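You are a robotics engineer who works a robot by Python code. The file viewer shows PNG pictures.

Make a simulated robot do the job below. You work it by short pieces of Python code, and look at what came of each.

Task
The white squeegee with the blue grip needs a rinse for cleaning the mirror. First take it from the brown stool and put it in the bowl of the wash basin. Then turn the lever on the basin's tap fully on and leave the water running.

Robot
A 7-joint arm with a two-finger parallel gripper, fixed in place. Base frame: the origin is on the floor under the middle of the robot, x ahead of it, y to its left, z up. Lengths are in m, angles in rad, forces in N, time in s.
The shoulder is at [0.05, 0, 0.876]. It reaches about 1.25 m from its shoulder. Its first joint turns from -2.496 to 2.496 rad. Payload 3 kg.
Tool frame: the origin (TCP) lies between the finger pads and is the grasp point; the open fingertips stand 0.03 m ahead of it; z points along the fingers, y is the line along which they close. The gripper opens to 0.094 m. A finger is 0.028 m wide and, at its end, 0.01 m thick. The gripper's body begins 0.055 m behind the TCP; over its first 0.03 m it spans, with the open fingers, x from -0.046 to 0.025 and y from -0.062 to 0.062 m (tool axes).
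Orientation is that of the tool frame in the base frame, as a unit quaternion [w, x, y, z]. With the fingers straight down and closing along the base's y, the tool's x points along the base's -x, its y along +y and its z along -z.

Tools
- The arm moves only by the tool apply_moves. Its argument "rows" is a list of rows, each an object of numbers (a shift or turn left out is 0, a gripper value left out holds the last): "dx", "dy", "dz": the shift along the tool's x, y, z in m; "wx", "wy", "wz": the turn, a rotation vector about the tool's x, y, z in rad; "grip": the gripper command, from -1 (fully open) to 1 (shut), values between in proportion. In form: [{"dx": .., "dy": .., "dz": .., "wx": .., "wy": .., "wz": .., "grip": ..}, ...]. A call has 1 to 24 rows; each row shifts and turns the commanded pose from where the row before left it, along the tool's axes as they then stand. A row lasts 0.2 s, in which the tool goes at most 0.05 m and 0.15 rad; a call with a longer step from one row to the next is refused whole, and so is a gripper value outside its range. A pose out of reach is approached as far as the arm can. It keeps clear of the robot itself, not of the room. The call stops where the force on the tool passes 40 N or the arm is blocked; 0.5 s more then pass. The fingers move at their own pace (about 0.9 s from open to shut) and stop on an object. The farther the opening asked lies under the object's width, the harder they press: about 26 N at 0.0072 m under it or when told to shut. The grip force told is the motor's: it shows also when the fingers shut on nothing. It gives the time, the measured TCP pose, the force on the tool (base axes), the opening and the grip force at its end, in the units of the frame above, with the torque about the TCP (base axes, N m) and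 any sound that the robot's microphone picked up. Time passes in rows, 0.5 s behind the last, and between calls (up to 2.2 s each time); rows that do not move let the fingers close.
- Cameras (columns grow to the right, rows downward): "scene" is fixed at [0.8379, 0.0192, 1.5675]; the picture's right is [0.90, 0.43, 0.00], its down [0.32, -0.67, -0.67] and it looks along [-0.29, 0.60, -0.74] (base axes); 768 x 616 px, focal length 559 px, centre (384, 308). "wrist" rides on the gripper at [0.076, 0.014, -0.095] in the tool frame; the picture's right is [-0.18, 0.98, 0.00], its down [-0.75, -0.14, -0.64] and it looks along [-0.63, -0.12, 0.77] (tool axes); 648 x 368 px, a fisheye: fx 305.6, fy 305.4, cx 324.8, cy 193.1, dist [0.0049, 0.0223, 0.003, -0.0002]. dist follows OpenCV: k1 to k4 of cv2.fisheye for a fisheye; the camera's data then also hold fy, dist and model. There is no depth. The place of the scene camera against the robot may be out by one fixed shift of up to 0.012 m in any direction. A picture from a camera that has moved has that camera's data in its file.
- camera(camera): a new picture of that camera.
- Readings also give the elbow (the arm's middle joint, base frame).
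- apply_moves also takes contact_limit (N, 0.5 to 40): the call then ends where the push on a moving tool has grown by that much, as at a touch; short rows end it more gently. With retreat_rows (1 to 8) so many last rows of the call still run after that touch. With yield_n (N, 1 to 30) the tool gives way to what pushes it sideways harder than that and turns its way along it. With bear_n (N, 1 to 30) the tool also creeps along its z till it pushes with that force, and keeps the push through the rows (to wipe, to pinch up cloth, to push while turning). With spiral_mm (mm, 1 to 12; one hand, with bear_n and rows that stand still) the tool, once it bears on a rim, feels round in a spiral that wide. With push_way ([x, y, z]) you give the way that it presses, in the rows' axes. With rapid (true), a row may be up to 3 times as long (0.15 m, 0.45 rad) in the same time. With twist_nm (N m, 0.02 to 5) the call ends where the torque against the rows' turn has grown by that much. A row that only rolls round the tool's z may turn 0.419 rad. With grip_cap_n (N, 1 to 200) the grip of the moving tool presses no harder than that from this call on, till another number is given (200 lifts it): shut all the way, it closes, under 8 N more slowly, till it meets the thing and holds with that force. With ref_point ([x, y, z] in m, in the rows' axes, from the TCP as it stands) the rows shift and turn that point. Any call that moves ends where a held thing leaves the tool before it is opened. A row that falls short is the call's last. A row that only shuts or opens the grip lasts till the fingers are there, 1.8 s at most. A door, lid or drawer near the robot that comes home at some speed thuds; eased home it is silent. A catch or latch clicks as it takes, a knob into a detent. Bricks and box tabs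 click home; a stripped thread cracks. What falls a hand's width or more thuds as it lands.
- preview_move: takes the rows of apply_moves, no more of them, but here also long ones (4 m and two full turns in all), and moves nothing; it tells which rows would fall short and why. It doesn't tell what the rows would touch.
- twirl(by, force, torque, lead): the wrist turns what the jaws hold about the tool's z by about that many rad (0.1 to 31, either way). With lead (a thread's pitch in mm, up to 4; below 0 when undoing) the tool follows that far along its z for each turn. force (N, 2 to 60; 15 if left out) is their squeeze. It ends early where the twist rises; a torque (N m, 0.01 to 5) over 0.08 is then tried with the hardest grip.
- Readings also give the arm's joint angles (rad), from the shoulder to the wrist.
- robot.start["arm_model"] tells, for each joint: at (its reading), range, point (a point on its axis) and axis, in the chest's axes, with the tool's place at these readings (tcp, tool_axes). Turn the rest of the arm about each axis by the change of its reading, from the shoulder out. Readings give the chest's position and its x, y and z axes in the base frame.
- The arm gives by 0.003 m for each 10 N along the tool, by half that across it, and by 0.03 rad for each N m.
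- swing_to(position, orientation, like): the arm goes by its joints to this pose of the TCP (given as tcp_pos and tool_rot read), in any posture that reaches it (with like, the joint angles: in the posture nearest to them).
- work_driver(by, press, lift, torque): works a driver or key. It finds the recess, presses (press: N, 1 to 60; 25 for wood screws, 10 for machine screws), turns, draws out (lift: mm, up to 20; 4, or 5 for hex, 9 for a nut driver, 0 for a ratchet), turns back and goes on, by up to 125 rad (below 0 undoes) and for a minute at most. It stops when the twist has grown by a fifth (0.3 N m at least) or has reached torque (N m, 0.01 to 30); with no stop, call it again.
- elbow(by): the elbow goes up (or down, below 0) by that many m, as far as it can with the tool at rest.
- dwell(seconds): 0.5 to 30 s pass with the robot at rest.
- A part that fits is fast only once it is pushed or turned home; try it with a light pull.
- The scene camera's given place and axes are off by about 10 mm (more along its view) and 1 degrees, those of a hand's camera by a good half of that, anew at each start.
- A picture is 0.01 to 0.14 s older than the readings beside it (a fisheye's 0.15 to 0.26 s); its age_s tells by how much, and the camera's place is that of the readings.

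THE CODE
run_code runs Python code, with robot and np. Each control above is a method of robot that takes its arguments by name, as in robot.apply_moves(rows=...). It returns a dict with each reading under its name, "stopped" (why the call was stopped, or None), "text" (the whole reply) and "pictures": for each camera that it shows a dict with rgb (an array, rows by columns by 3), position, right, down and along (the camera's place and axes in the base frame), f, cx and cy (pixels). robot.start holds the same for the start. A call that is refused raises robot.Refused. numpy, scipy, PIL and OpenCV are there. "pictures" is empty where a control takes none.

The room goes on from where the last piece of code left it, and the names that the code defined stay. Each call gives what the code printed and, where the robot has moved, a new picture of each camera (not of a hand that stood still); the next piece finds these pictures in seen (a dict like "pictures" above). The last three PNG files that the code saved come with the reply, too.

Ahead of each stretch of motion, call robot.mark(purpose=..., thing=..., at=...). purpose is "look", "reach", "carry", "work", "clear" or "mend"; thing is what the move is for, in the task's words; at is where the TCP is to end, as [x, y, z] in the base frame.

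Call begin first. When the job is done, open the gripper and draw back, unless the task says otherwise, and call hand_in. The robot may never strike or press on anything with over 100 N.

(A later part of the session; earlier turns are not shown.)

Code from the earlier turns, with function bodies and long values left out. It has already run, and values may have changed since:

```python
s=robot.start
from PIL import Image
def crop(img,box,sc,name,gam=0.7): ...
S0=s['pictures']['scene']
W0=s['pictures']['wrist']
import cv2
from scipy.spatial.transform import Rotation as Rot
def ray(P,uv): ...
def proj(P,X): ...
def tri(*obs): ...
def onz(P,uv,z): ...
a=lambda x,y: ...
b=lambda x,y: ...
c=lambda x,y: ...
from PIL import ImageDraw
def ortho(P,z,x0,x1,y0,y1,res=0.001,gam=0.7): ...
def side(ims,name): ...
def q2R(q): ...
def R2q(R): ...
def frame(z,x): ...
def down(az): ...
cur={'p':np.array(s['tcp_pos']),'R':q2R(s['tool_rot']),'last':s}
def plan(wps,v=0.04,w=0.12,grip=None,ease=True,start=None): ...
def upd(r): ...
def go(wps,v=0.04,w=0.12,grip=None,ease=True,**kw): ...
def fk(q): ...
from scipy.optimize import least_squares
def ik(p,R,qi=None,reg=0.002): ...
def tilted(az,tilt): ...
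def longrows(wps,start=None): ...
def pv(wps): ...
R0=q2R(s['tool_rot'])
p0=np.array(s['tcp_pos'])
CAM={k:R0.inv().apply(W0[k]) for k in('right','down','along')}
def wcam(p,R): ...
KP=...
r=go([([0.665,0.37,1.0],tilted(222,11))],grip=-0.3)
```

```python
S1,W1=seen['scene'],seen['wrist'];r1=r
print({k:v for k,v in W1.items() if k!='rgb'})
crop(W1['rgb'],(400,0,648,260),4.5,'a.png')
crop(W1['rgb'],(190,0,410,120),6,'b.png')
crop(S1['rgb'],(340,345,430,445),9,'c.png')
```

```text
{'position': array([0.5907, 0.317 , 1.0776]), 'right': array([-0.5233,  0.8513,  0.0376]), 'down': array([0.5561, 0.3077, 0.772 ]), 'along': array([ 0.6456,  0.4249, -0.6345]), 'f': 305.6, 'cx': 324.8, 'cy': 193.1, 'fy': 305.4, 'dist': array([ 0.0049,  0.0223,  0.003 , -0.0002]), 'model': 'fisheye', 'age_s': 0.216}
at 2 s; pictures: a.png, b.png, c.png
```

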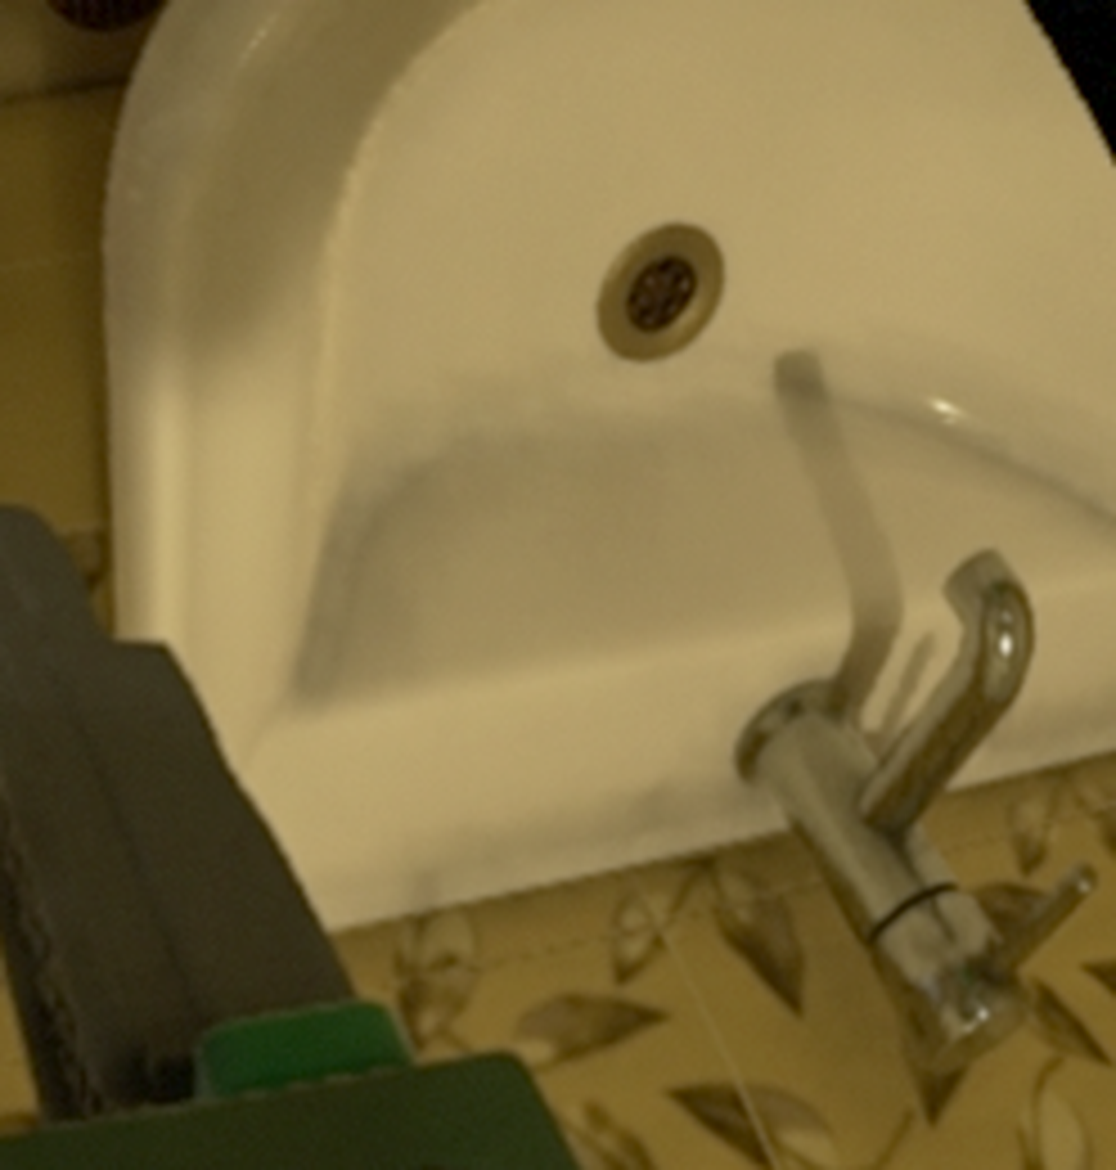

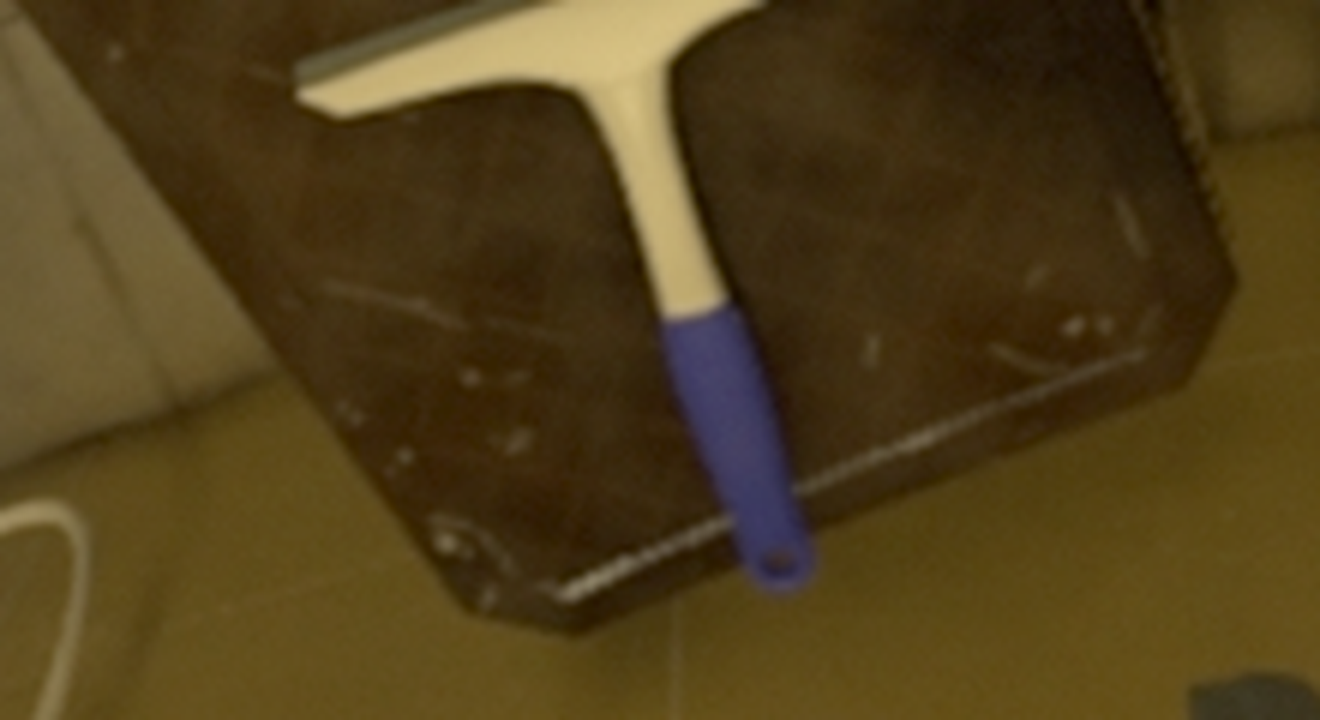

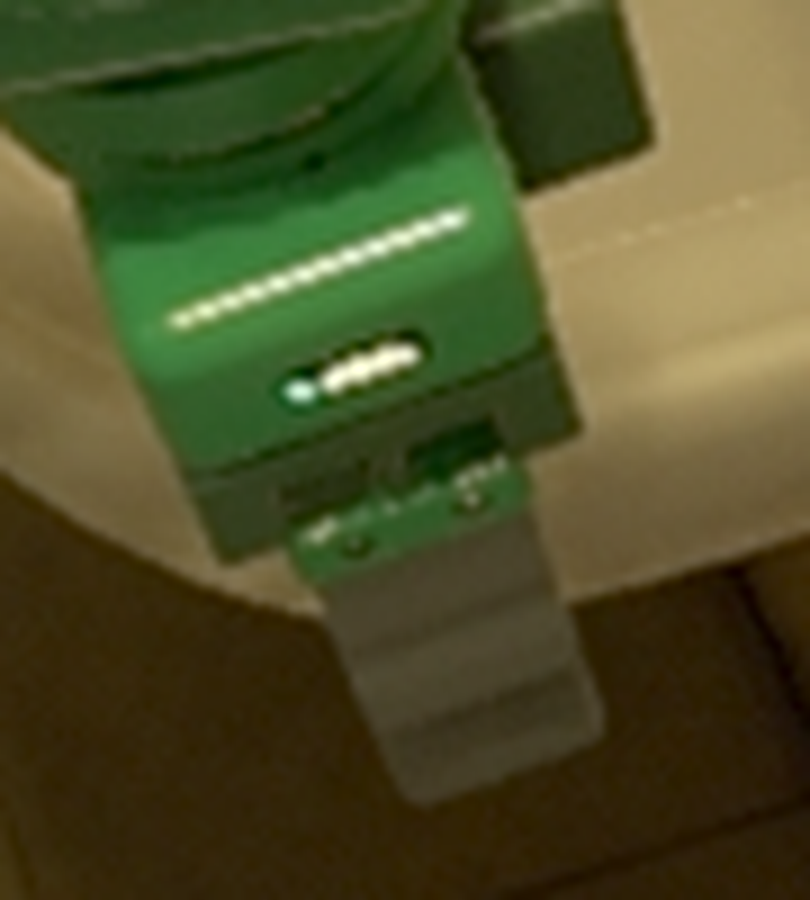

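```python
def cr(x0,y0,sc): return lambda x,y:(x0+x/sc,y0+y/sc)
w1a=cr(400,0,4.5);w1b=cr(190,0,6);s0t=cr(380,190,10);w0t=cr(520,0,8);s0g=cr(275,220,9);s1g=cr(340,345,9)
VIEW={'W0':(W0,p0,R0),'W1':(W1,np.array(r1['tcp_pos']),q2R(r1['tool_rot']))}
OBS={
'hole':{'S':b(918,366),'W0':c(538,407),'W1':w1b(779,562)},
'junc':{'S':b(710,438),'W0':c(434,347),'W1':w1b(698,315)},
'c3':{'S':b(1043,540),'W0':c(490,478),'W1':w1b(578,634)},
'c4':{'S':b(1040,635),'W0':c(445,490),'W1':w1b(470,612)},
'c5':{'S':b(718,118),'W1':w1b(1185,385)},
'c6':{'S':b(630,102),'W1':w1b(1237,283)},
'c1':{'S':b(125,403),'W0':c(248,43)},
'm1':{'S':b(684,180),'W1':w1b(1103,323)},
'm2':{'S':b(687,196),'W1':w1b(1073,326)},
'm3':{'S':b(737,327),'W0':c(508,313),'W1':w1b(872,350)},
'm4':{'S':b(811,627),'W1':w1b(470,377)},
'm5':{'S':b(892,684),'W1':w1b(404,457)},
'm6':{'S':b(968,643),'W1':w1b(447,541)},
'bl-':{'W0':c(256,367),'W1':w1b(298,97)},
'bl+':{'S':b(422,328),'W0':c(388,162)},
'drain':{'S':a(517,692),'W1':w1a(661,292)},
'levertip':{'S':s0t(368,322),'W0':w0t(952,335),'W1':w1a(1082,880)},
'spoutend':{'S':s0t(168,725),'W1':w1a(975,580)},
'tapbase':{'S':s0t(680,735),'W0':w0t(560,415),'W1':w1a(800,742)},
'ringc':{'S':s0t(715,400),'W0':w0t(905,595),'W1':w1a(925,928)},
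}
SIG={'tapbase':2,'ringc':2,'spoutend':1.5}
pt=lambda r,v:np.array(r['tcp_pos'])+q2R(r['tool_rot']).apply(v)
FIX=[(pt(s,[0,-0.056,0.03]),s0g(305,1032)),(pt(s,[0,0.047,0.03]),s0g(671,536)),(pt(r1,[0,-0.0396,0.03]),s1g(512,775))]
def corr(P,x,R=None):
    Q=dict(P);B=np.c_[P['right'],P['down'],P['along']]
    u,_,vt=np.linalg.svd(B);B=u@vt
    B2=B@Rot.from_rotvec(x[3:6]).as_matrix()
    Q['position']=np.array(P['position'])+B@x[:3];Q['right'],Q['down'],Q['along']=B2.T;return Q
def bundle(verbose=True):
    global XS,XW,PT,CAMS
    names=list(OBS);vs=list(VIEW)
    def cams(x):
        C={'S':corr(S0,x[:6])}
        for i,k in enumerate(vs): C[k]=corr(corr(VIEW[k][0],x[6:12]),x[12+6*i:18+6*i])
        return C
    n0=12+6*len(vs);C=cams(np.zeros(n0))
    X0=np.concatenate([tri(*[(C[k],uv) for k,uv in OBS[n].items()])[0] for n in names])
    def f(x):
        C=cams(x);res=[x[:3]/0.01,x[3:6]/0.012,x[6:9]/0.004,x[9:12]/0.007,(x[12:n0].reshape(-1,6)/[.0006,.0006,.0006,.0015,.0015,.0015]).ravel()]
        for i,n in enumerate(names):
            for k,uv in OBS[n].items(): res.append((proj(C[k],x[n0+3*i:n0+3*i+3])[0]-uv)/SIG.get(n,0.6))
        for X,uv in FIX: res.append((proj(C['S'],X)[0]-uv)/1.2)
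        return np.concatenate(res)
    o=least_squares(f,np.r_[np.zeros(n0),X0],loss='soft_l1',x_scale=0.01);x=o.x
    cov=np.linalg.inv(o.jac.T@o.jac);sd=np.sqrt(np.diag(cov))
    XS,XW=x[:6],x[6:12];CAMS=cams(x);PT={n:x[n0+3*i:n0+3*i+3] for i,n in enumerate(names)}
    if verbose:
        print('scene',XS,'wrist',XW)
        for i,n in enumerate(names): print(n,PT[n],sd[n0+3*i:n0+3*i+3],{k:(proj(CAMS[k],PT[n])[0]-uv).round(1).tolist() for k,uv in OBS[n].items()})
        print([(proj(CAMS['S'],X)[0]-uv).round(1).tolist() for X,uv in FIX])
bundle()
```

```text
scene [-0.0028 -0.0076 -0.0022  0.0098  0.0025  0.0101] wrist [-0.005  -0.0047 -0.0008  0.0012  0.0086  0.0103]
hole [0.886  0.5153 0.4964] [0.0038 0.0041 0.0114] {'S': [0.0, 0.1], 'W0': [-0.2, 0.1], 'W1': [0.3, -0.0]}
junc [0.8073 0.4359 0.5109] [0.0034 0.0034 0.011 ] {'S': [0.6, -0.4], 'W0': [-0.2, 0.1], 'W1': [-0.1, -0.7]}
c3 [0.9619 0.4684 0.4793] [0.0046 0.0043 0.0119] {'S': [-0.1, -0.0], 'W0': [0.4, -0.3], 'W1': [-0.7, 0.2]}
c4 [0.9708 0.4273 0.4783] [0.0047 0.0041 0.0118] {'S': [-0.1, -0.0], 'W0': [1.1, 0.4], 'W1': [-0.3, -0.4]}
c5 [0.754 0.606 0.481] [0.0032 0.0057 0.0132] {'S': [-0.1, 0.2], 'W1': [0.2, 0.2]}
c6 [0.7094 0.5913 0.4894] [0.003  0.0056 0.0132] {'S': [0.1, -0.1], 'W1': [-0.1, -0.1]}
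c1 [0.5452 0.3431 0.4819] [0.0044 0.0039 0.012 ] {'S': [1.3, -0.1], 'W0': [-0.9, -0.5]}
m1 [0.7497 0.5645 0.4832] [0.0031 0.005  0.0127] {'S': [-0.0, 0.1], 'W1': [0.0, 0.0]}
m2 [0.7546 0.5536 0.4898] [0.0031 0.0048 0.0124] {'S': [-0.0, 0.1], 'W1': [0.1, 0.1]}
m3 [0.7999 0.501  0.4857] [0.0033 0.0038 0.0115] {'S': [-0.1, 0.1], 'W0': [0.2, 0.3], 'W1': [0.1, -0.1]}
m4 [0.8754 0.3839 0.487 ] [0.0039 0.0035 0.0112] {'S': [0.1, -0.1], 'W1': [-0.1, -0.1]}
m5 [0.9153 0.3766 0.4869] [0.0043 0.0036 0.0113] {'S': [0.1, -0.1], 'W1': [-0.1, -0.1]}
m6 [0.941  0.4064 0.4877] [0.0044 0.0039 0.0115] {'S': [-0.2, 0.2], 'W1': [0.2, 0.3]}
bl- [0.8034 0.2897 0.497 ] [0.0061 0.0035 0.017 ] {'W0': [-0.0, -0.0], 'W1': [0.0, 0.0]}
bl+ [0.6577 0.4306 0.4929] [0.0042 0.0055 0.0134] {'S': [-1.5, 0.2], 'W0': [1.8, 0.5]}
drain [0.5264 0.7442 0.6678] [0.0038 0.0086 0.0114] {'S': [0.1, 0.3], 'W1': [0.2, 0.0]}
levertip [0.547  0.7656 0.9348] [0.0031 0.0049 0.0062] {'S': [0.1, -0.3], 'W0': [-0.3, -0.4], 'W1': [-0.1, 0.4]}
spoutend [0.5205 0.7371 0.8496] [0.0043 0.0103 0.0094] {'S': [-0.3, -0.3], 'W1': [-0.3, 0.1]}
tapbase [0.5974 0.8163 0.8133] [0.0037 0.0091 0.0094] {'S': [-0.2, -1.5], 'W0': [-0.5, -0.1], 'W1': [-0.6, -0.1]}
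ringc [0.5973 0.8139 0.9013] [0.0037 0.0087 0.0079] {'S': [-0.5, -1.7], 'W0': [-0.7, -0.7], 'W1': [-1.1, 0.8]}
[[0.8, -0.5], [-0.5, 0.0], [-0.6, 0.7]]
at 2 s; pictures: none, as the robot has not moved
```

```python
Rg=tilted(225.5,22)
G=np.array([0.816,0.445,0.52]);pre=G-0.09*Rg.apply([0,0,1]);print(pre)
wps=[([0.745,0.372,0.80],tilted(225.5,20)),(pre,Rg)]
rows,PP,RR=plan(wps);print(len(rows),robot.preview_move(rows=rows)['text'])
r2=go(wps)
```

```text
[0.7924 0.421  0.6034]
13 every row is in reach
time: 5.3
tcp_pos: [0.7926, 0.4207, 0.6055]
tool_rot: [0.175, -0.384, 0.904, 0.073]
ft_force: [-0.6, 0.9, 0.1]
torque: [0.03, 0.01, 0.03]
finger_gap: 0.0612
grip_force: 0.0
joint angles: [-0.698, 0.499, 0.164, 0.195, 0.264, 0.175, -0.639]
elbow: [0.5546, 0.277, 1.0197]
joints allow a turn about the tool's z of: [3.665, -2.967]
chest position: [-0.0007, -0.001, 0.9617]
chest axes: [[1.0, 0.0004, -0.0001], [-0.0004, 1.0, -0.0001], [0.0001, 0.0001, 1.0]]
at 5 s; pictures: scene, wrist
```

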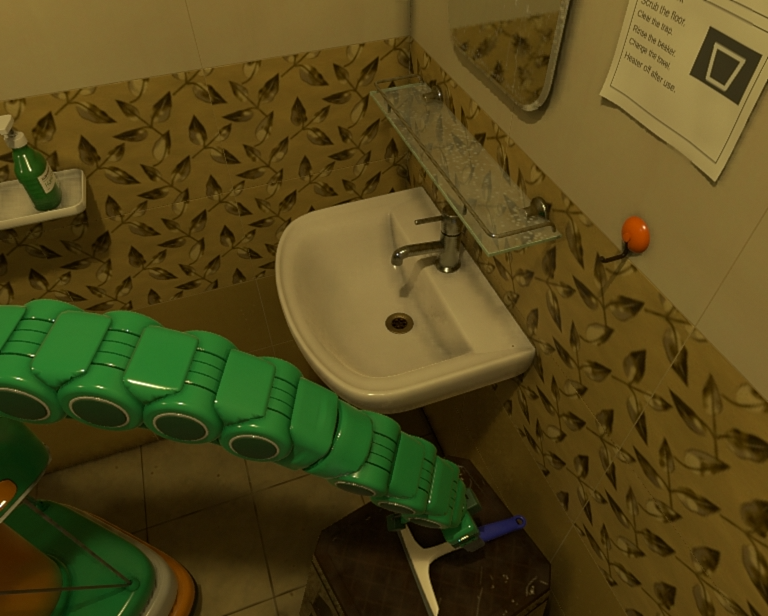

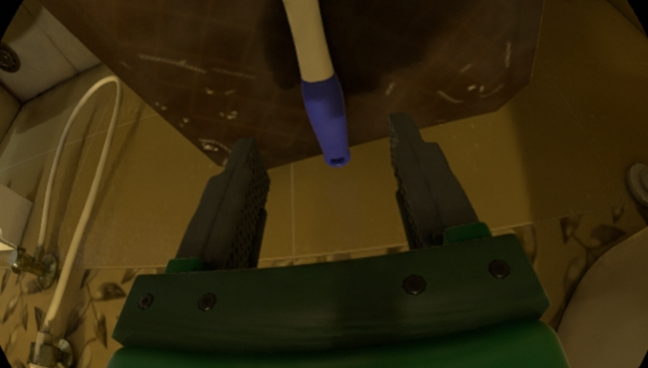

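```python
S2,W2=seen['scene'],seen['wrist']
crop(W2['rgb'],(120,0,350,190),5.5,'a.png',0.6)
crop(W2['rgb'],(320,0,560,190),5.5,'b.png',0.6)
crop(S2['rgb'],(260,170,560,430),4,'c.png',0.9)
for n in('hole','junc','c5','c6','m1','m2','m3','m4','m5','m6'):
    uv=proj(corr(W2,XW),PT[n])[0];print(n,uv,(uv-[120,0])*5.5,(uv-[320,0])*5.5)
```

```text
hole [343.5732 160.6775] [1229.6524  883.7262] [129.6524 883.7262]
junc [326.7105  82.8481] [1136.9075  455.6646] [ 36.9075 455.6646]
c5 [498.8658 109.5178] [2083.762   602.3478] [983.762  602.3478]
c6 [535.3848  83.0854] [2284.6163  456.9697] [1184.6163  456.9697]
m1 [484.1146  88.6774] [2002.6301  487.7256] [902.6301 487.7256]
m2 [476.6236  91.2826] [1961.4298  502.0544] [861.4298 502.0544]
m3 [396.1449  91.0969] [1518.7969  501.0331] [418.7969 501.0331]
m4 [215.8166  96.6427] [526.9915 531.5351] [-573.0085  531.5351]
m5 [192.178 124.548] [396.9788 685.014 ] [-703.0212  685.014 ]
m6 [214.5927 150.866 ] [520.2601 829.7633] [-579.7399  829.7633]
at 5 s; pictures: a.png, b.png, c.png
```

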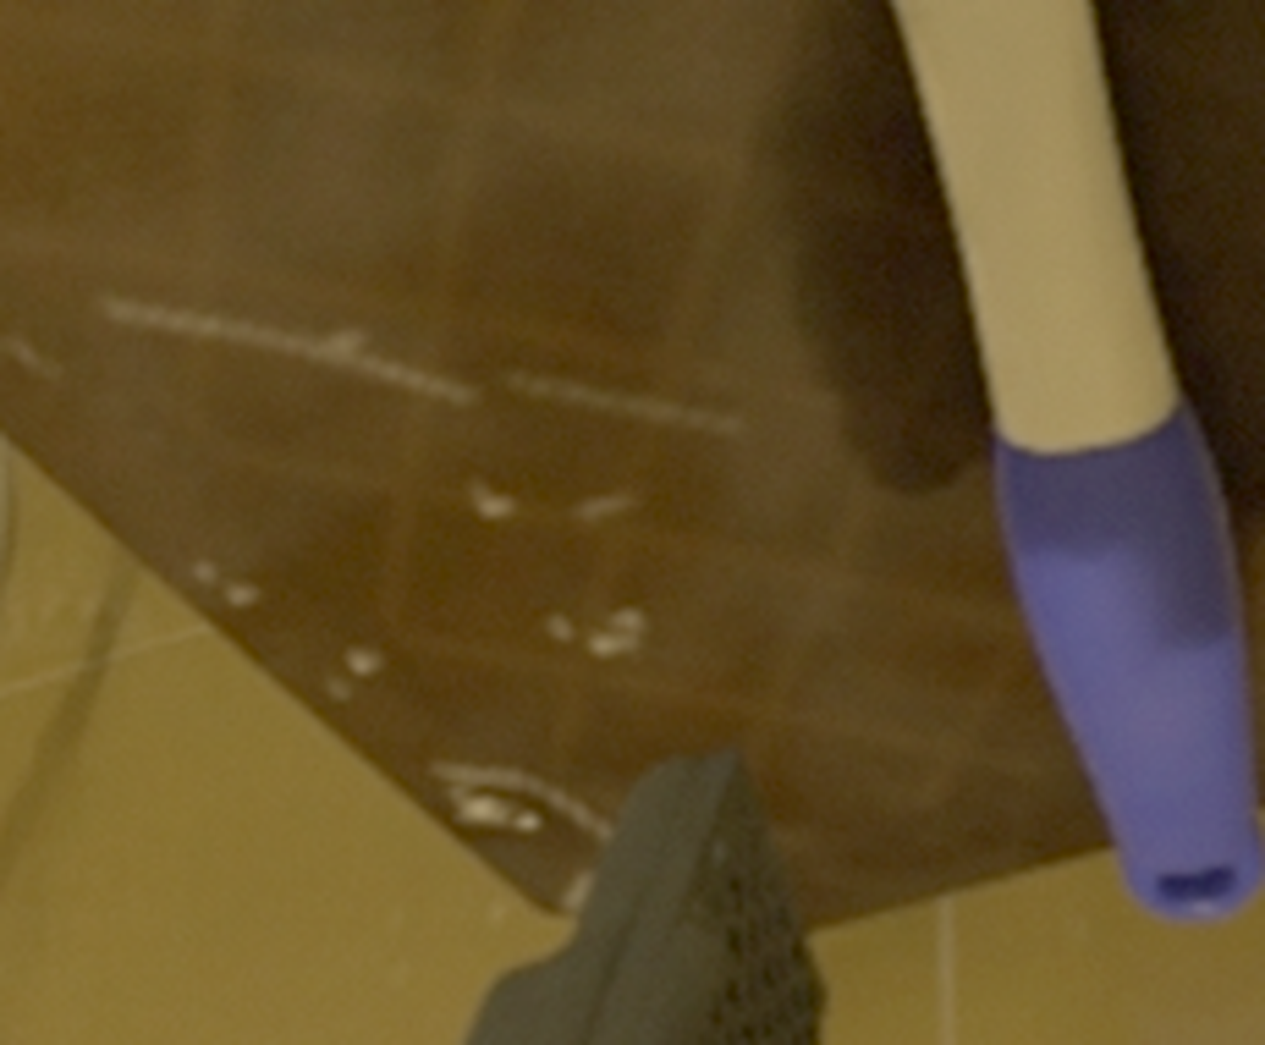

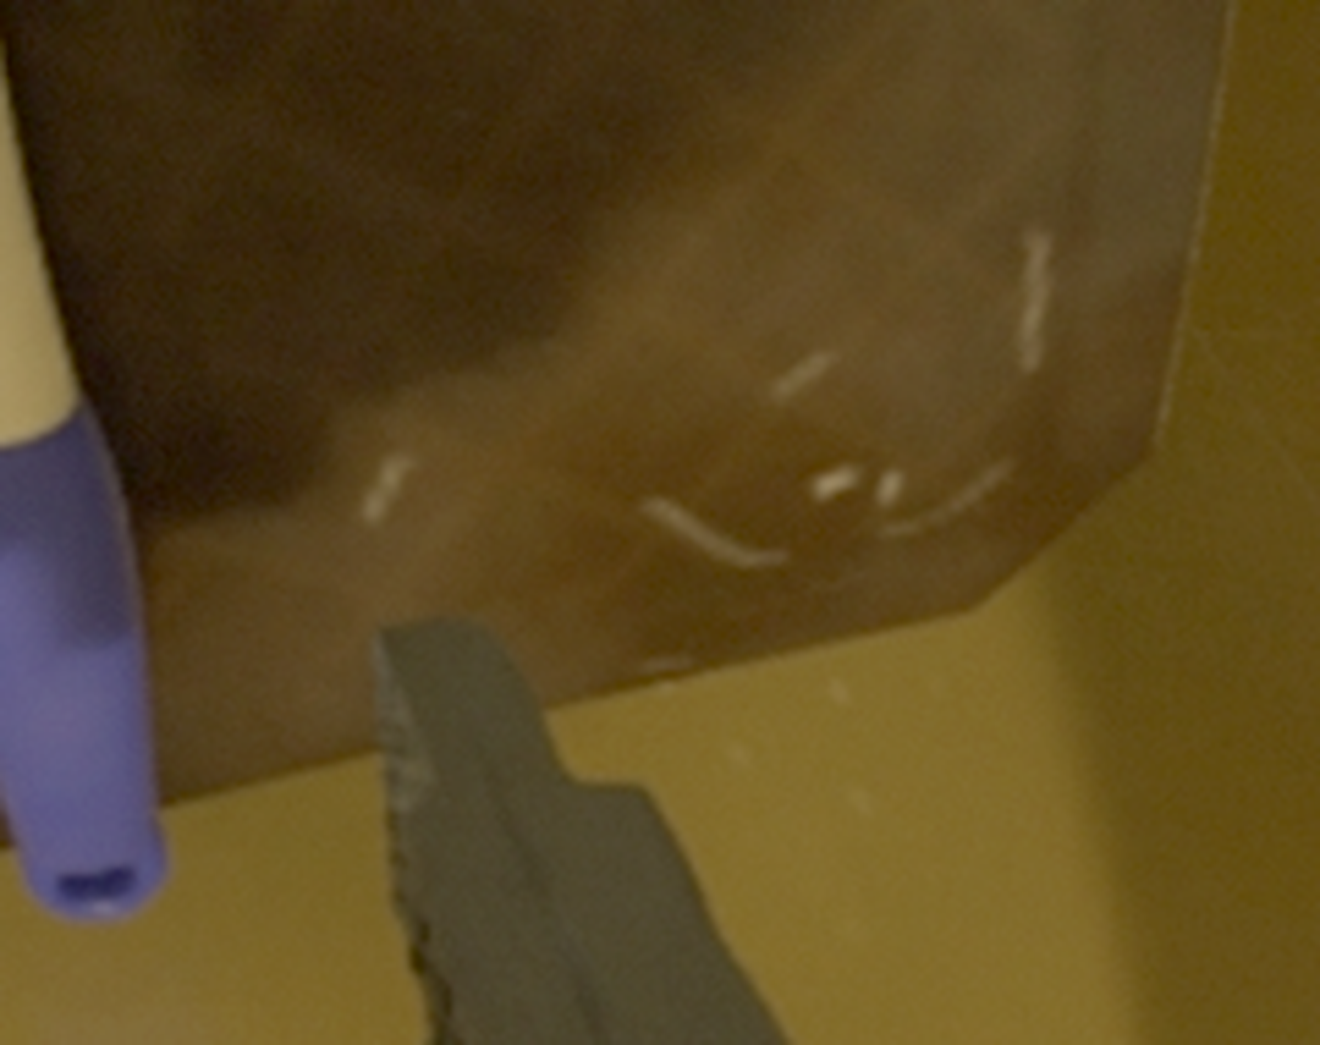

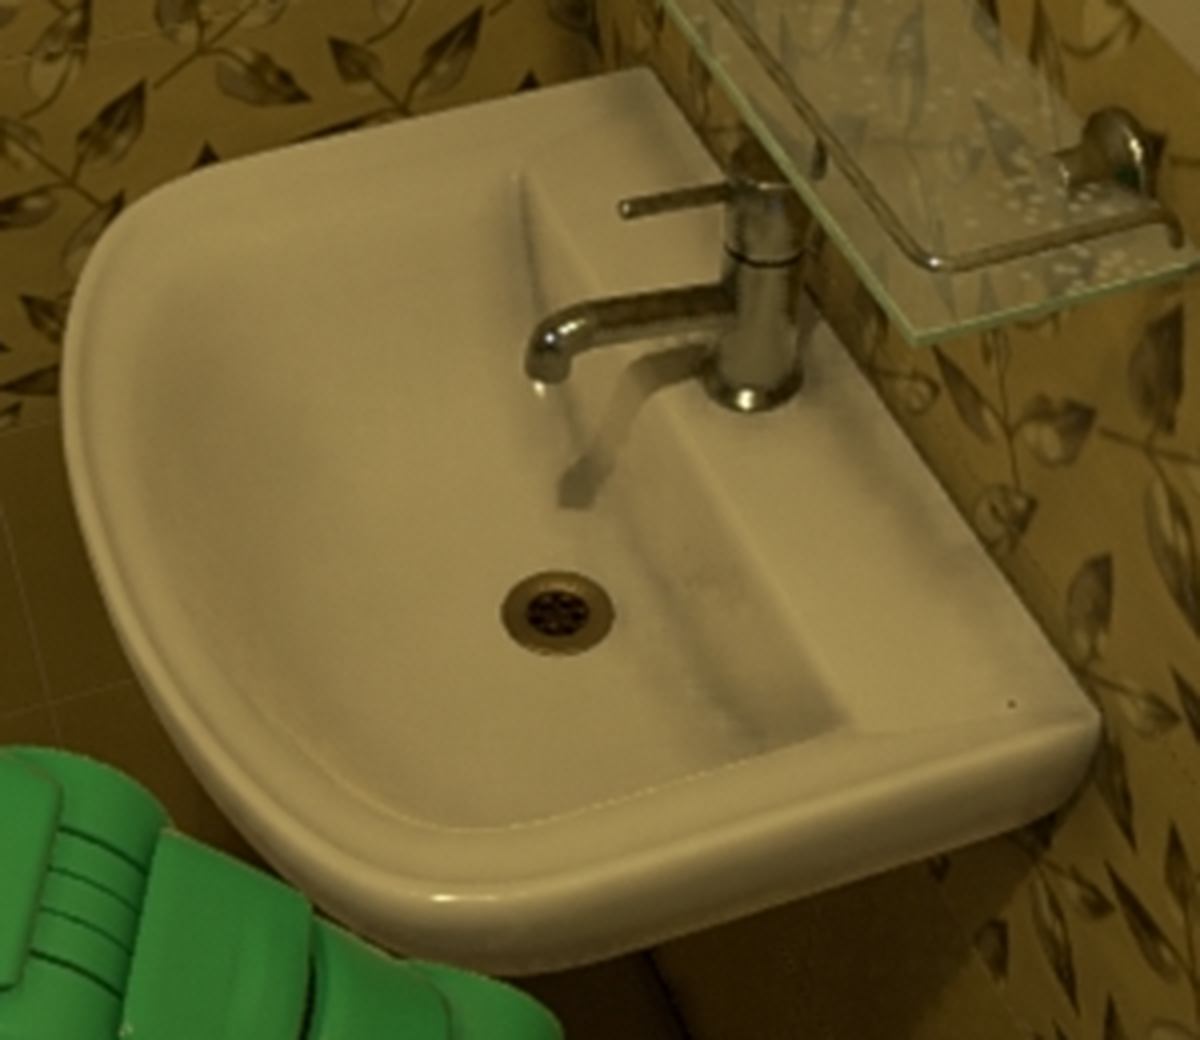

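```python
w2a=cr(120,0,5.5);w2b=cr(320,0,5.5)
VIEW['W2']=(W2,np.array(r2['tcp_pos']),q2R(r2['tool_rot']))
for n,uv in {'hole':w2a(1197,885),'junc':w2a(1085,449),'c5':w2b(972,607),'c6':w2b(1153,452),'m1':w2b(889,488),'m2':w2b(834,483),'m3':w2b(386,490),'m4':w2a(492,503),'m5':w2a(364,660),'m6':w2a(482,808),'c4':w2a(545,910)}.items(): OBS[n]['W2']=uv
SIG.update(junc=1.0,c3=1,c4=1,c5=1,c6=1,c1=1.5,**{'bl+':2})
bundle()
for v,uv in [([0.012,-0.0306,0.03],w2a(735,748)),([0.012,0.0306,0.03],w2b(380,630))]:
    print(proj(CAMS['W2'],pt(r2,v)),proj(W2,pt(r2,v)),uv)
```

```text
scene [-0.0045 -0.0096 -0.0023  0.0064  0.0056  0.0151] wrist [-0.0009 -0.0027 -0.0001  0.002  -0.0002  0.0052]
hole [0.8867 0.5107 0.4998] [0.0025 0.003  0.0044] {'S': [-0.1, -0.3], 'W0': [-0.1, 0.5], 'W1': [-0.0, 0.1], 'W2': [0.0, -0.2]}
junc [0.8081 0.4321 0.5144] [0.0028 0.003  0.0052] {'S': [0.6, -0.7], 'W0': [-0.1, 0.3], 'W1': [-0.5, -0.6], 'W2': [0.1, -0.1]}
c3 [0.9628 0.4641 0.4805] [0.0032 0.0037 0.0067] {'S': [-0.1, -0.2], 'W0': [0.5, -0.3], 'W1': [-0.8, 0.0]}
c4 [0.9704 0.4225 0.4839] [0.0031 0.0031 0.0049] {'S': [-0.2, -0.7], 'W0': [1.0, 0.9], 'W1': [-0.6, 0.0], 'W2': [-0.2, -0.4]}
c5 [0.7555 0.6005 0.4861] [0.0025 0.0041 0.0048] {'S': [-0.3, -0.1], 'W1': [-0.1, 0.5], 'W2': [-0.0, -0.1]}
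c6 [0.7133 0.5891 0.4889] [0.0025 0.0043 0.005 ] {'S': [1.1, 0.2], 'W1': [-0.5, 0.6], 'W2': [0.6, -0.4]}
c1 [0.5461 0.34   0.4865] [0.0042 0.0043 0.0107] {'S': [1.0, -0.1], 'W0': [-0.9, -0.7]}
m1 [0.7508 0.5596 0.4883] [0.0024 0.0035 0.0044] {'S': [-0.3, -0.4], 'W1': [-0.1, 0.3], 'W2': [-0.1, -0.0]}
m2 [0.7563 0.5512 0.4885] [0.0024 0.0034 0.0044] {'S': [0.1, 0.1], 'W1': [0.1, -0.2], 'W2': [0.0, 0.0]}
m3 [0.8009 0.4973 0.4877] [0.0024 0.0031 0.0046] {'S': [-0.2, -0.1], 'W0': [0.4, 0.3], 'W1': [-0.0, -0.2], 'W2': [-0.1, -0.0]}
m4 [0.8762 0.3808 0.4851] [0.0026 0.0028 0.0047] {'S': [0.1, 0.1], 'W1': [0.1, -0.9], 'W2': [0.0, 0.2]}
m5 [0.916  0.373  0.4857] [0.0027 0.0028 0.0046] {'S': [0.1, 0.1], 'W1': [0.0, -0.9], 'W2': [0.1, 0.2]}
m6 [0.9421 0.4019 0.487 ] [0.0027 0.0029 0.0047] {'S': [-0.2, 0.8], 'W1': [-0.1, -0.3], 'W2': [0.3, 0.3]}
bl- [0.801  0.2875 0.5067] [0.0054 0.0032 0.0127] {'W0': [-0.0, -0.0], 'W1': [0.0, 0.0]}
bl+ [0.6593 0.4263 0.4973] [0.0046 0.0057 0.0137] {'S': [-1.5, 0.5], 'W0': [1.5, 1.0]}
drain [0.5293 0.7424 0.6673] [0.0033 0.0081 0.0093] {'S': [0.2, 0.4], 'W1': [0.4, 0.0]}
levertip [0.5496 0.7658 0.9327] [0.0028 0.0036 0.0046] {'S': [0.3, 0.0], 'W0': [-0.3, -0.5], 'W1': [0.0, 0.7]}
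spoutend [0.523  0.7372 0.8479] [0.004  0.0097 0.0081] {'S': [-0.2, -0.2], 'W1': [-0.2, 0.0]}
tapbase [0.6002 0.8156 0.8109] [0.0035 0.0082 0.0078] {'S': [-0.3, -1.1], 'W0': [-0.3, 0.0], 'W1': [-0.6, -0.1]}
ringc [0.6001 0.8139 0.8986] [0.0035 0.0078 0.0065] {'S': [-0.5, -1.3], 'W0': [-0.6, -0.8], 'W1': [-1.2, 0.9]}
[[0.6, -0.3], [-1.1, -0.1], [-0.4, 0.3]]
[[258.8852 145.8566]] [[258.2487 139.3883]] (253.63636363636363, 136.0)
[[390.6312 123.4106]] [[389.6713 117.3646]] (389.0909090909091, 114.54545454545455)
at 5 s; pictures: none, as the robot has not moved
```

```python
SC=corr(S2,XS);s2c=cr(260,170,4)
bl=onz(SC,s2c(648,67),0.815);br=onz(SC,s2c(1098,712),0.815);print(bl,br,np.linalg.norm(bl-br))
U=(bl-br)/np.linalg.norm(bl-br);Wd=np.array([-U[1],U[0],0]);O=(bl+br)/2;O[2]=0;print(U,Wd,O,np.degrees(np.arctan2(Wd[1],Wd[0])))
Z=np.array([0,0,1.])
B=lambda u,w,z:O+u*U+w*Wd+z*Z
toB=lambda X:np.array([(X-O)@U,(X-O)@Wd,X[2]])
for n in('drain','levertip','spoutend','tapbase','ringc','junc','hole'):print(n,toB(PT[n]))
def onplane(P,uv,n,d0):
    o,d=ray(P,uv);return o+d*((d0-o@n)/(d@n))
onw=lambda P,uv,w:onplane(P,uv,Wd,O@Wd+w)
onu=lambda P,uv,u:onplane(P,uv,U,O@U+u)
sh=toB(onw(SC,a(1163,343),0.005));print('shelf wall corner',sh,'front corner',toB(onz(SC,a(875,423),sh[2])),'far',toB(onz(SC,(370,92),sh[2])))
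def orthoB(P,z,u0=-0.3,u1=0.3,w0=-0.05,w1=0.45,res=0.0007,gam=0.9):
    us=np.arange(u1,u0,-res);ws=np.arange(w0,w1,res);UU,WW=np.meshgrid(us,ws)
    pts=O+UU.reshape(-1,1)*U+WW.reshape(-1,1)*Wd+z*Z
    uv=proj(P,pts).reshape(UU.shape+(2,)).astype(np.float32)-0.5
    im=cv2.remap(P['rgb'],uv[...,0],uv[...,1],cv2.INTER_CUBIC)
    im=Image.fromarray((255*(im/255.)**gam).astype(np.uint8));d=ImageDraw.Draw(im)
    for u in np.arange(-0.3,0.31,0.1):
        d.line([((u1-u)/res,0),((u1-u)/res,im.height)],fill=(0,255,255));d.text(((u1-u)/res+2,2),'u%.1f'%u)
    for w in np.arange(0,0.51,0.1):
        d.line([(0,(w-w0)/res),(im.width,(w-w0)/res)],fill=(0,255,255));d.text((2,(w-w0)/res+2),'w%.1f'%w)
    return im
side([orthoB(SC,0.81),orthoB(CAMS['W1'],0.81)],'a.png')
side([orthoB(SC,0.69),orthoB(CAMS['W1'],0.69)],'b.png')
```

```text
[0.4595 1.0245 0.815 ] [0.8128 0.6708 0.815 ] 0.49994489409692855
[-0.7067  0.7075 -0.    ] [-0.7075 -0.7067  0.    ] [0.6362 0.8476 0.    ] -135.03558137531013
drain [0.0011 0.1499 0.6673]
levertip [0.0032 0.119  0.9327]
spoutend [0.0018 0.1581 0.8479]
tapbase [0.0027 0.0481 0.8109]
ringc [0.0016 0.0494 0.8986]
junc [-0.4155  0.172   0.5144]
hole [-0.4155  0.0609  0.4998]
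shelf wall corner [-0.2386  0.005   1.0594] front corner [-0.2403  0.1193  1.0594] far [0.2563 0.1176 1.0594]
at 5 s; pictures: a.png, b.png
```

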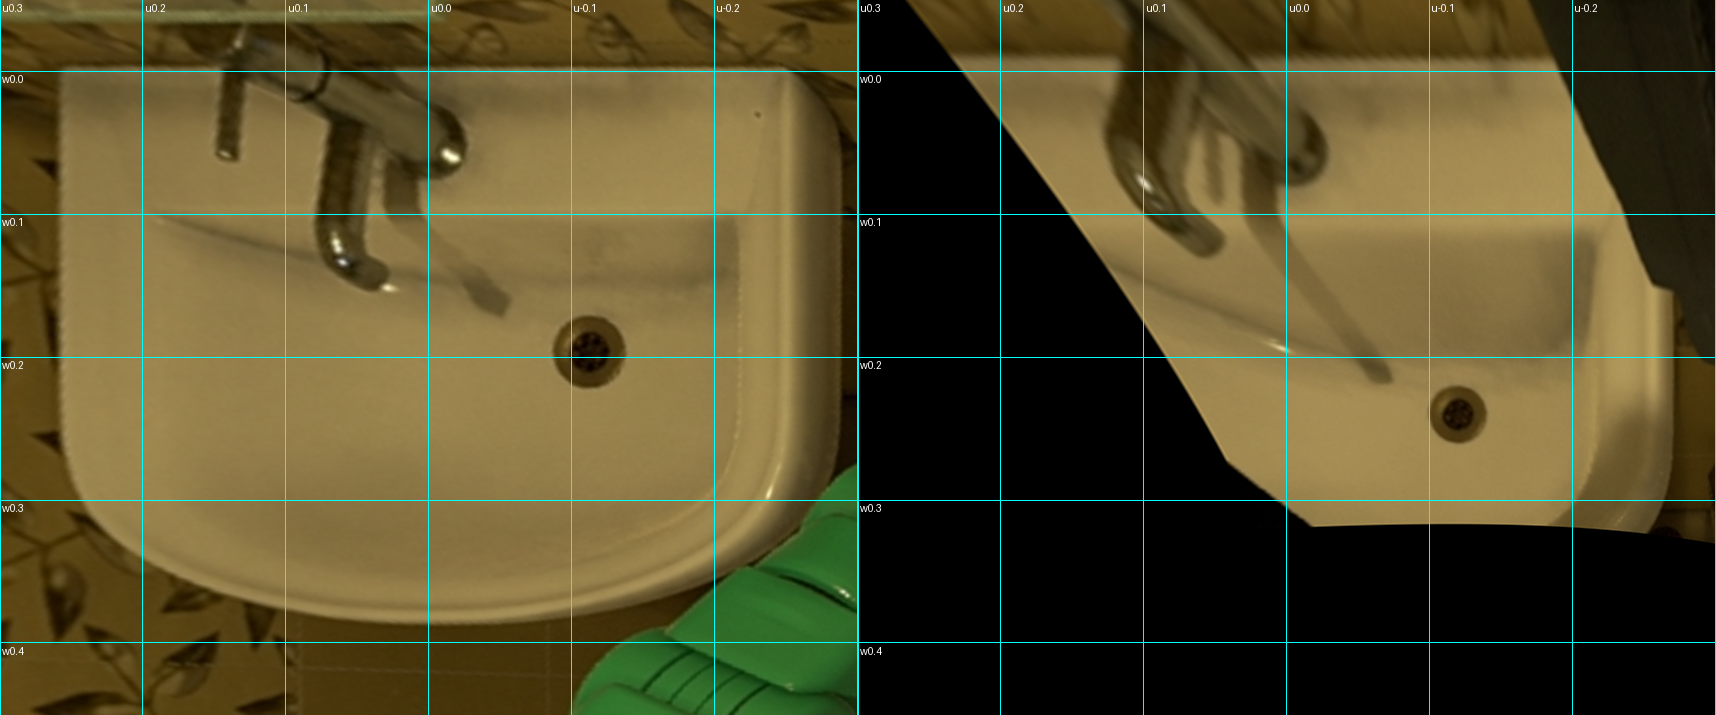

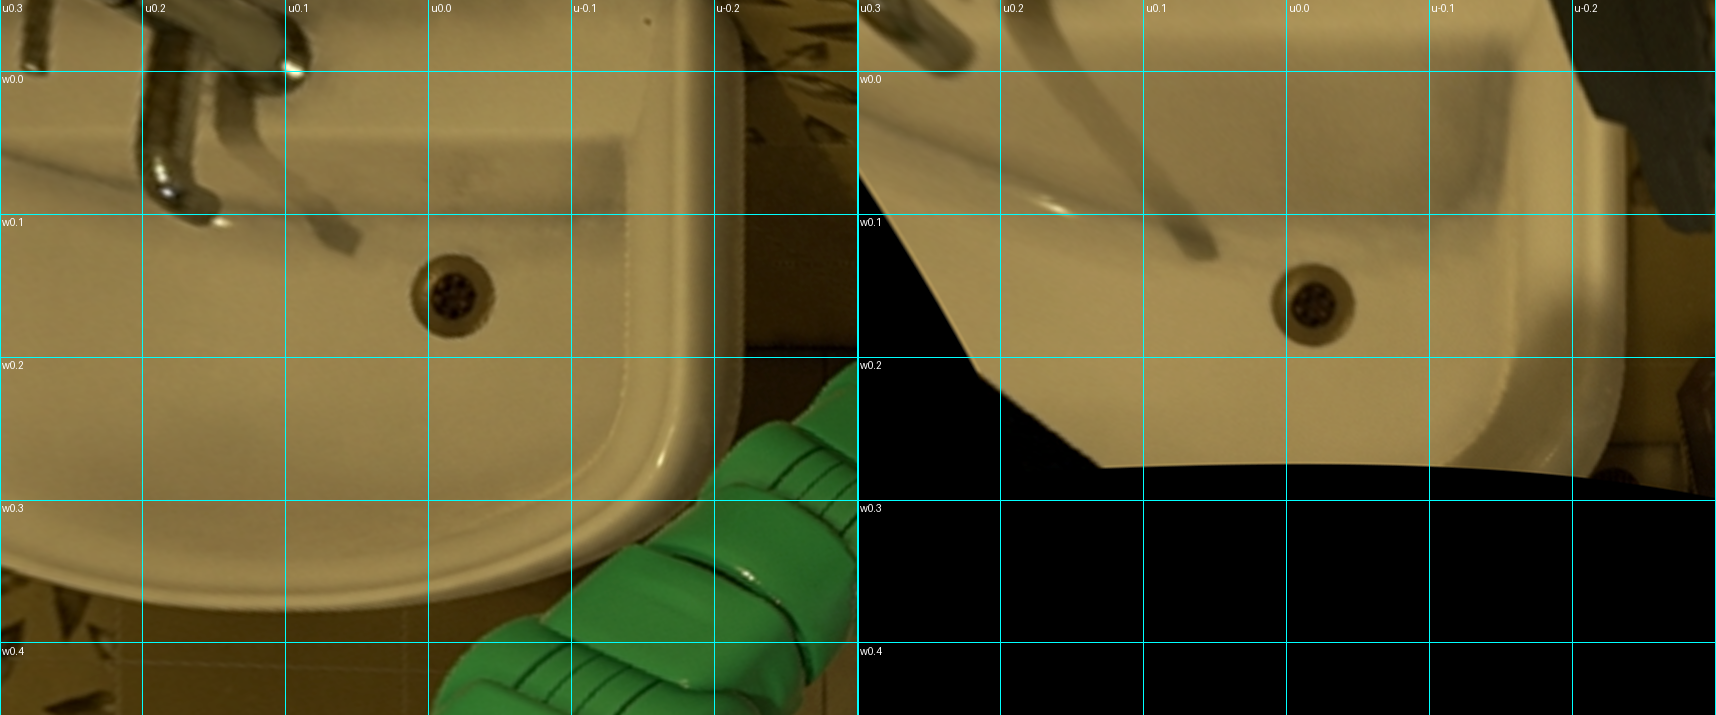

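```python
Rg=tilted(225.2,22)
G=np.array([0.8165,0.4403,0.5225]);zt=Rg.apply([0,0,1])
robot.mark(purpose="reach",thing="blue grip of the squeegee",at=G.tolist())
rows,PP,RR=plan([(G,Rg)],v=0.02)
print(robot.preview_move(rows=rows)['text'])
r=upd(robot.apply_moves(rows=rows,contact_limit=6))
```

```text
every row is in reach
time: 9.7
tcp_pos: [0.8156, 0.4417, 0.5231]
tool_rot: [0.177, -0.374, 0.907, 0.072]
ft_force: [-1.5, -0.5, 1.3]
torque: [0.02, 0.03, 0.02]
finger_gap: 0.0612
grip_force: 0.4
joint angles: [-0.714, 0.602, 0.15, 0.082, 0.319, 0.225, -0.565]
elbow: [0.5551, 0.295, 0.9077]
joints allow a turn about the tool's z of: [3.491, -2.793]
chest position: [-0.0007, -0.001, 0.9617]
chest axes: [[1.0, 0.0004, -0.0001], [-0.0004, 1.0, -0.0001], [0.0001, 0.0001, 1.0]]
stopped in row 7: the force on the tool changed by as much as was asked; the commanded pose now lies on the row's line, as far along as the tool got
at 10 s; pictures: scene, wrist
```

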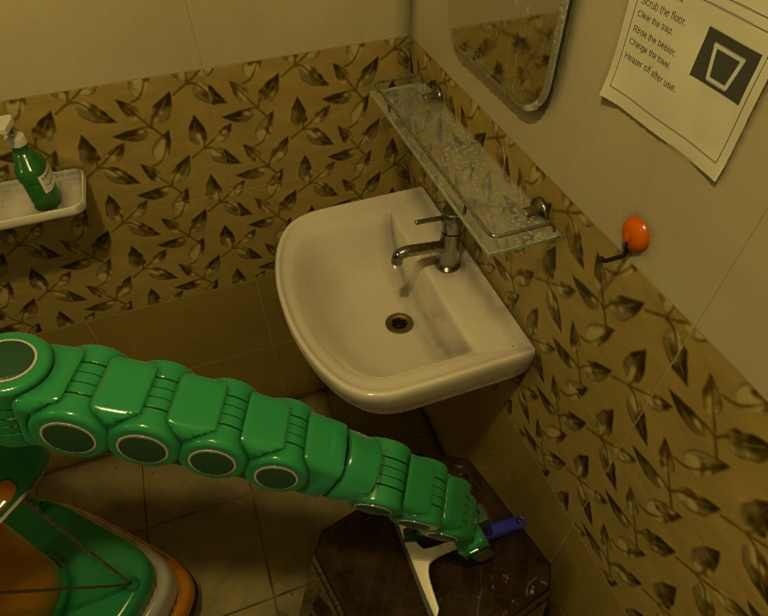

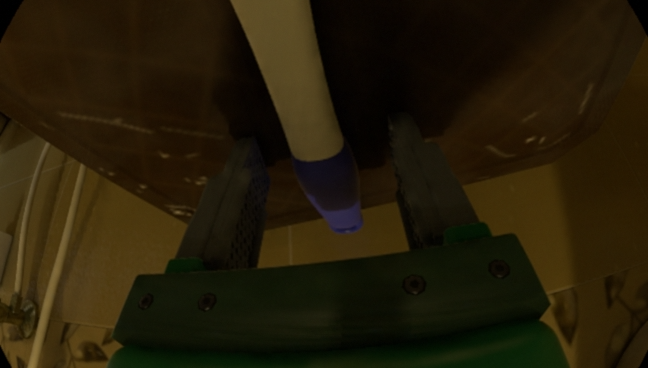

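```python
d=cur['R'].inv().apply([0,0,0.0015])
r=upd(robot.apply_moves(rows=[dict(dx=float(d[0]),dy=float(d[1]),dz=float(d[2])),dict(grip=1.0)]))
rG=r
```

```text
time: 10.5
tcp_pos: [0.8172, 0.4432, 0.5232]
tool_rot: [0.176, -0.375, 0.907, 0.073]
ft_force: [0.4, 0.8, 0.8]
torque: [0.03, 0.01, 0.01]
finger_gap: 0.026
grip_force: 25.8
joint angles: [-0.716, 0.606, 0.15, 0.077, 0.316, 0.229, -0.559]
elbow: [0.5532, 0.2936, 0.9058]
joints allow a turn about the tool's z of: [3.491, -2.793]
chest position: [-0.0007, -0.001, 0.9617]
chest axes: [[1.0, 0.0004, -0.0001], [-0.0004, 1.0, -0.0001], [0.0001, 0.0001, 1.0]]
at 11 s; pictures: scene, wrist
```

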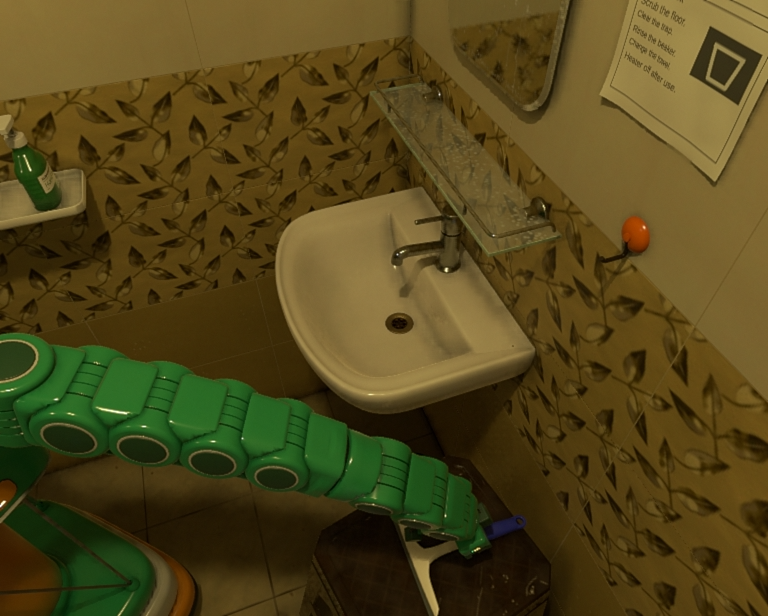

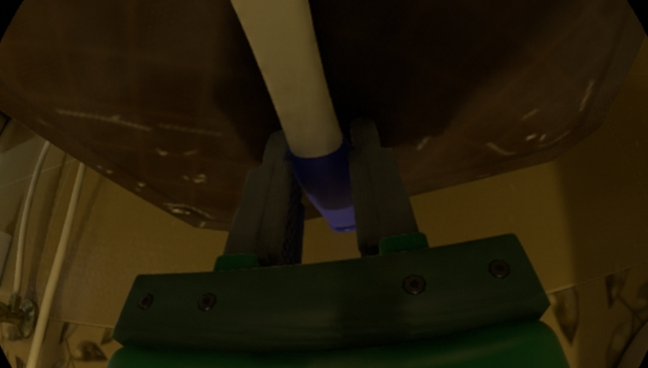

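```python
S3=seen['scene']
avg=(S2['rgb'].astype(float)+S3['rgb'].astype(float))/2
def stretch(img,box,sc,name,lo=5,hi=99):
    g=img.astype(float)[box[1]:box[3],box[0]:box[2]].mean(2);l,h=np.percentile(g,[lo,hi])
    g=np.clip((g-l)/(h-l),0,1);im=Image.fromarray((g*255).astype(np.uint8));im.resize((int(im.width*sc),int(im.height*sc)),Image.BICUBIC).save(name)
stretch(avg,(260,170,560,430),4,'a.png',40,99.5)
stretch(W1['rgb'],(400,0,648,260),4.5,'b.png',35,99.5)
for p in [(520,180),(528,260),(545,340),(570,410),(600,470),(640,545),(690,640),(730,710)]:
    print('S',p,toB(onw(SC,s2c(*p),0.105)))
for p in [(1110,515),(1030,462),(945,420),(850,400),(700,395),(560,410),(440,450),(370,540),(330,660)]:
    print('W1',p,toB(onw(CAMS['W1'],w1a(*p),0.105)))
for n,uv in [('b+',b(422,328)),('b+2',b(447,338)),('rub+',b(405,341)),('end',b(944,358))]:print(n,toB(onz(CAMS['S'],uv,0.498)))
for n,uv in [('b+',c(388,162)),('b-',c(256,367)),('rub-',c(247,355)),('end',c(550,413))]:print(n,toB(onz(CAMS['W0'],uv,0.498)))
print(toB(cur['p']))
```

```text
S (520, 180) [0.1789 0.105  0.8154]
S (528, 260) [0.166  0.105  0.7693]
S (545, 340) [0.1387 0.105  0.7329]
S (570, 410) [0.0997 0.105  0.7142]
S (600, 470) [0.055  0.105  0.7095]
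S (640, 545) [-0.0014  0.105   0.7071]
S (690, 640) [-0.0677  0.105   0.7035]
S (730, 710) [-0.117   0.105   0.7047]
W1 (1110, 515) [0.1783 0.105  0.7781]
W1 (1030, 462) [0.1629 0.105  0.7417]
W1 (945, 420) [0.1393 0.105  0.7096]
W1 (850, 400) [0.0988 0.105  0.6898]
W1 (700, 395) [0.0261 0.105  0.6756]
W1 (560, 410) [-0.0435  0.105   0.6744]
W1 (440, 450) [-0.106   0.105   0.6892]
W1 (370, 540) [-0.1553  0.105   0.7327]
W1 (330, 660) [-0.192   0.105   0.7851]
b+ [-0.3149  0.2783  0.498 ]
b+2 [-0.3238  0.2686  0.498 ]
rub+ [-0.318   0.2884  0.498 ]
end [-0.4164  0.0466  0.498 ]
b+ [-0.3144  0.2856  0.498 ]
b- [-0.5172  0.2777  0.498 ]
rub- [-0.5116  0.2896  0.498 ]
end [-0.4131  0.0484  0.498 ]
[-0.4141  0.1577  0.5232]
at 11 s; pictures: a.png, b.png
```

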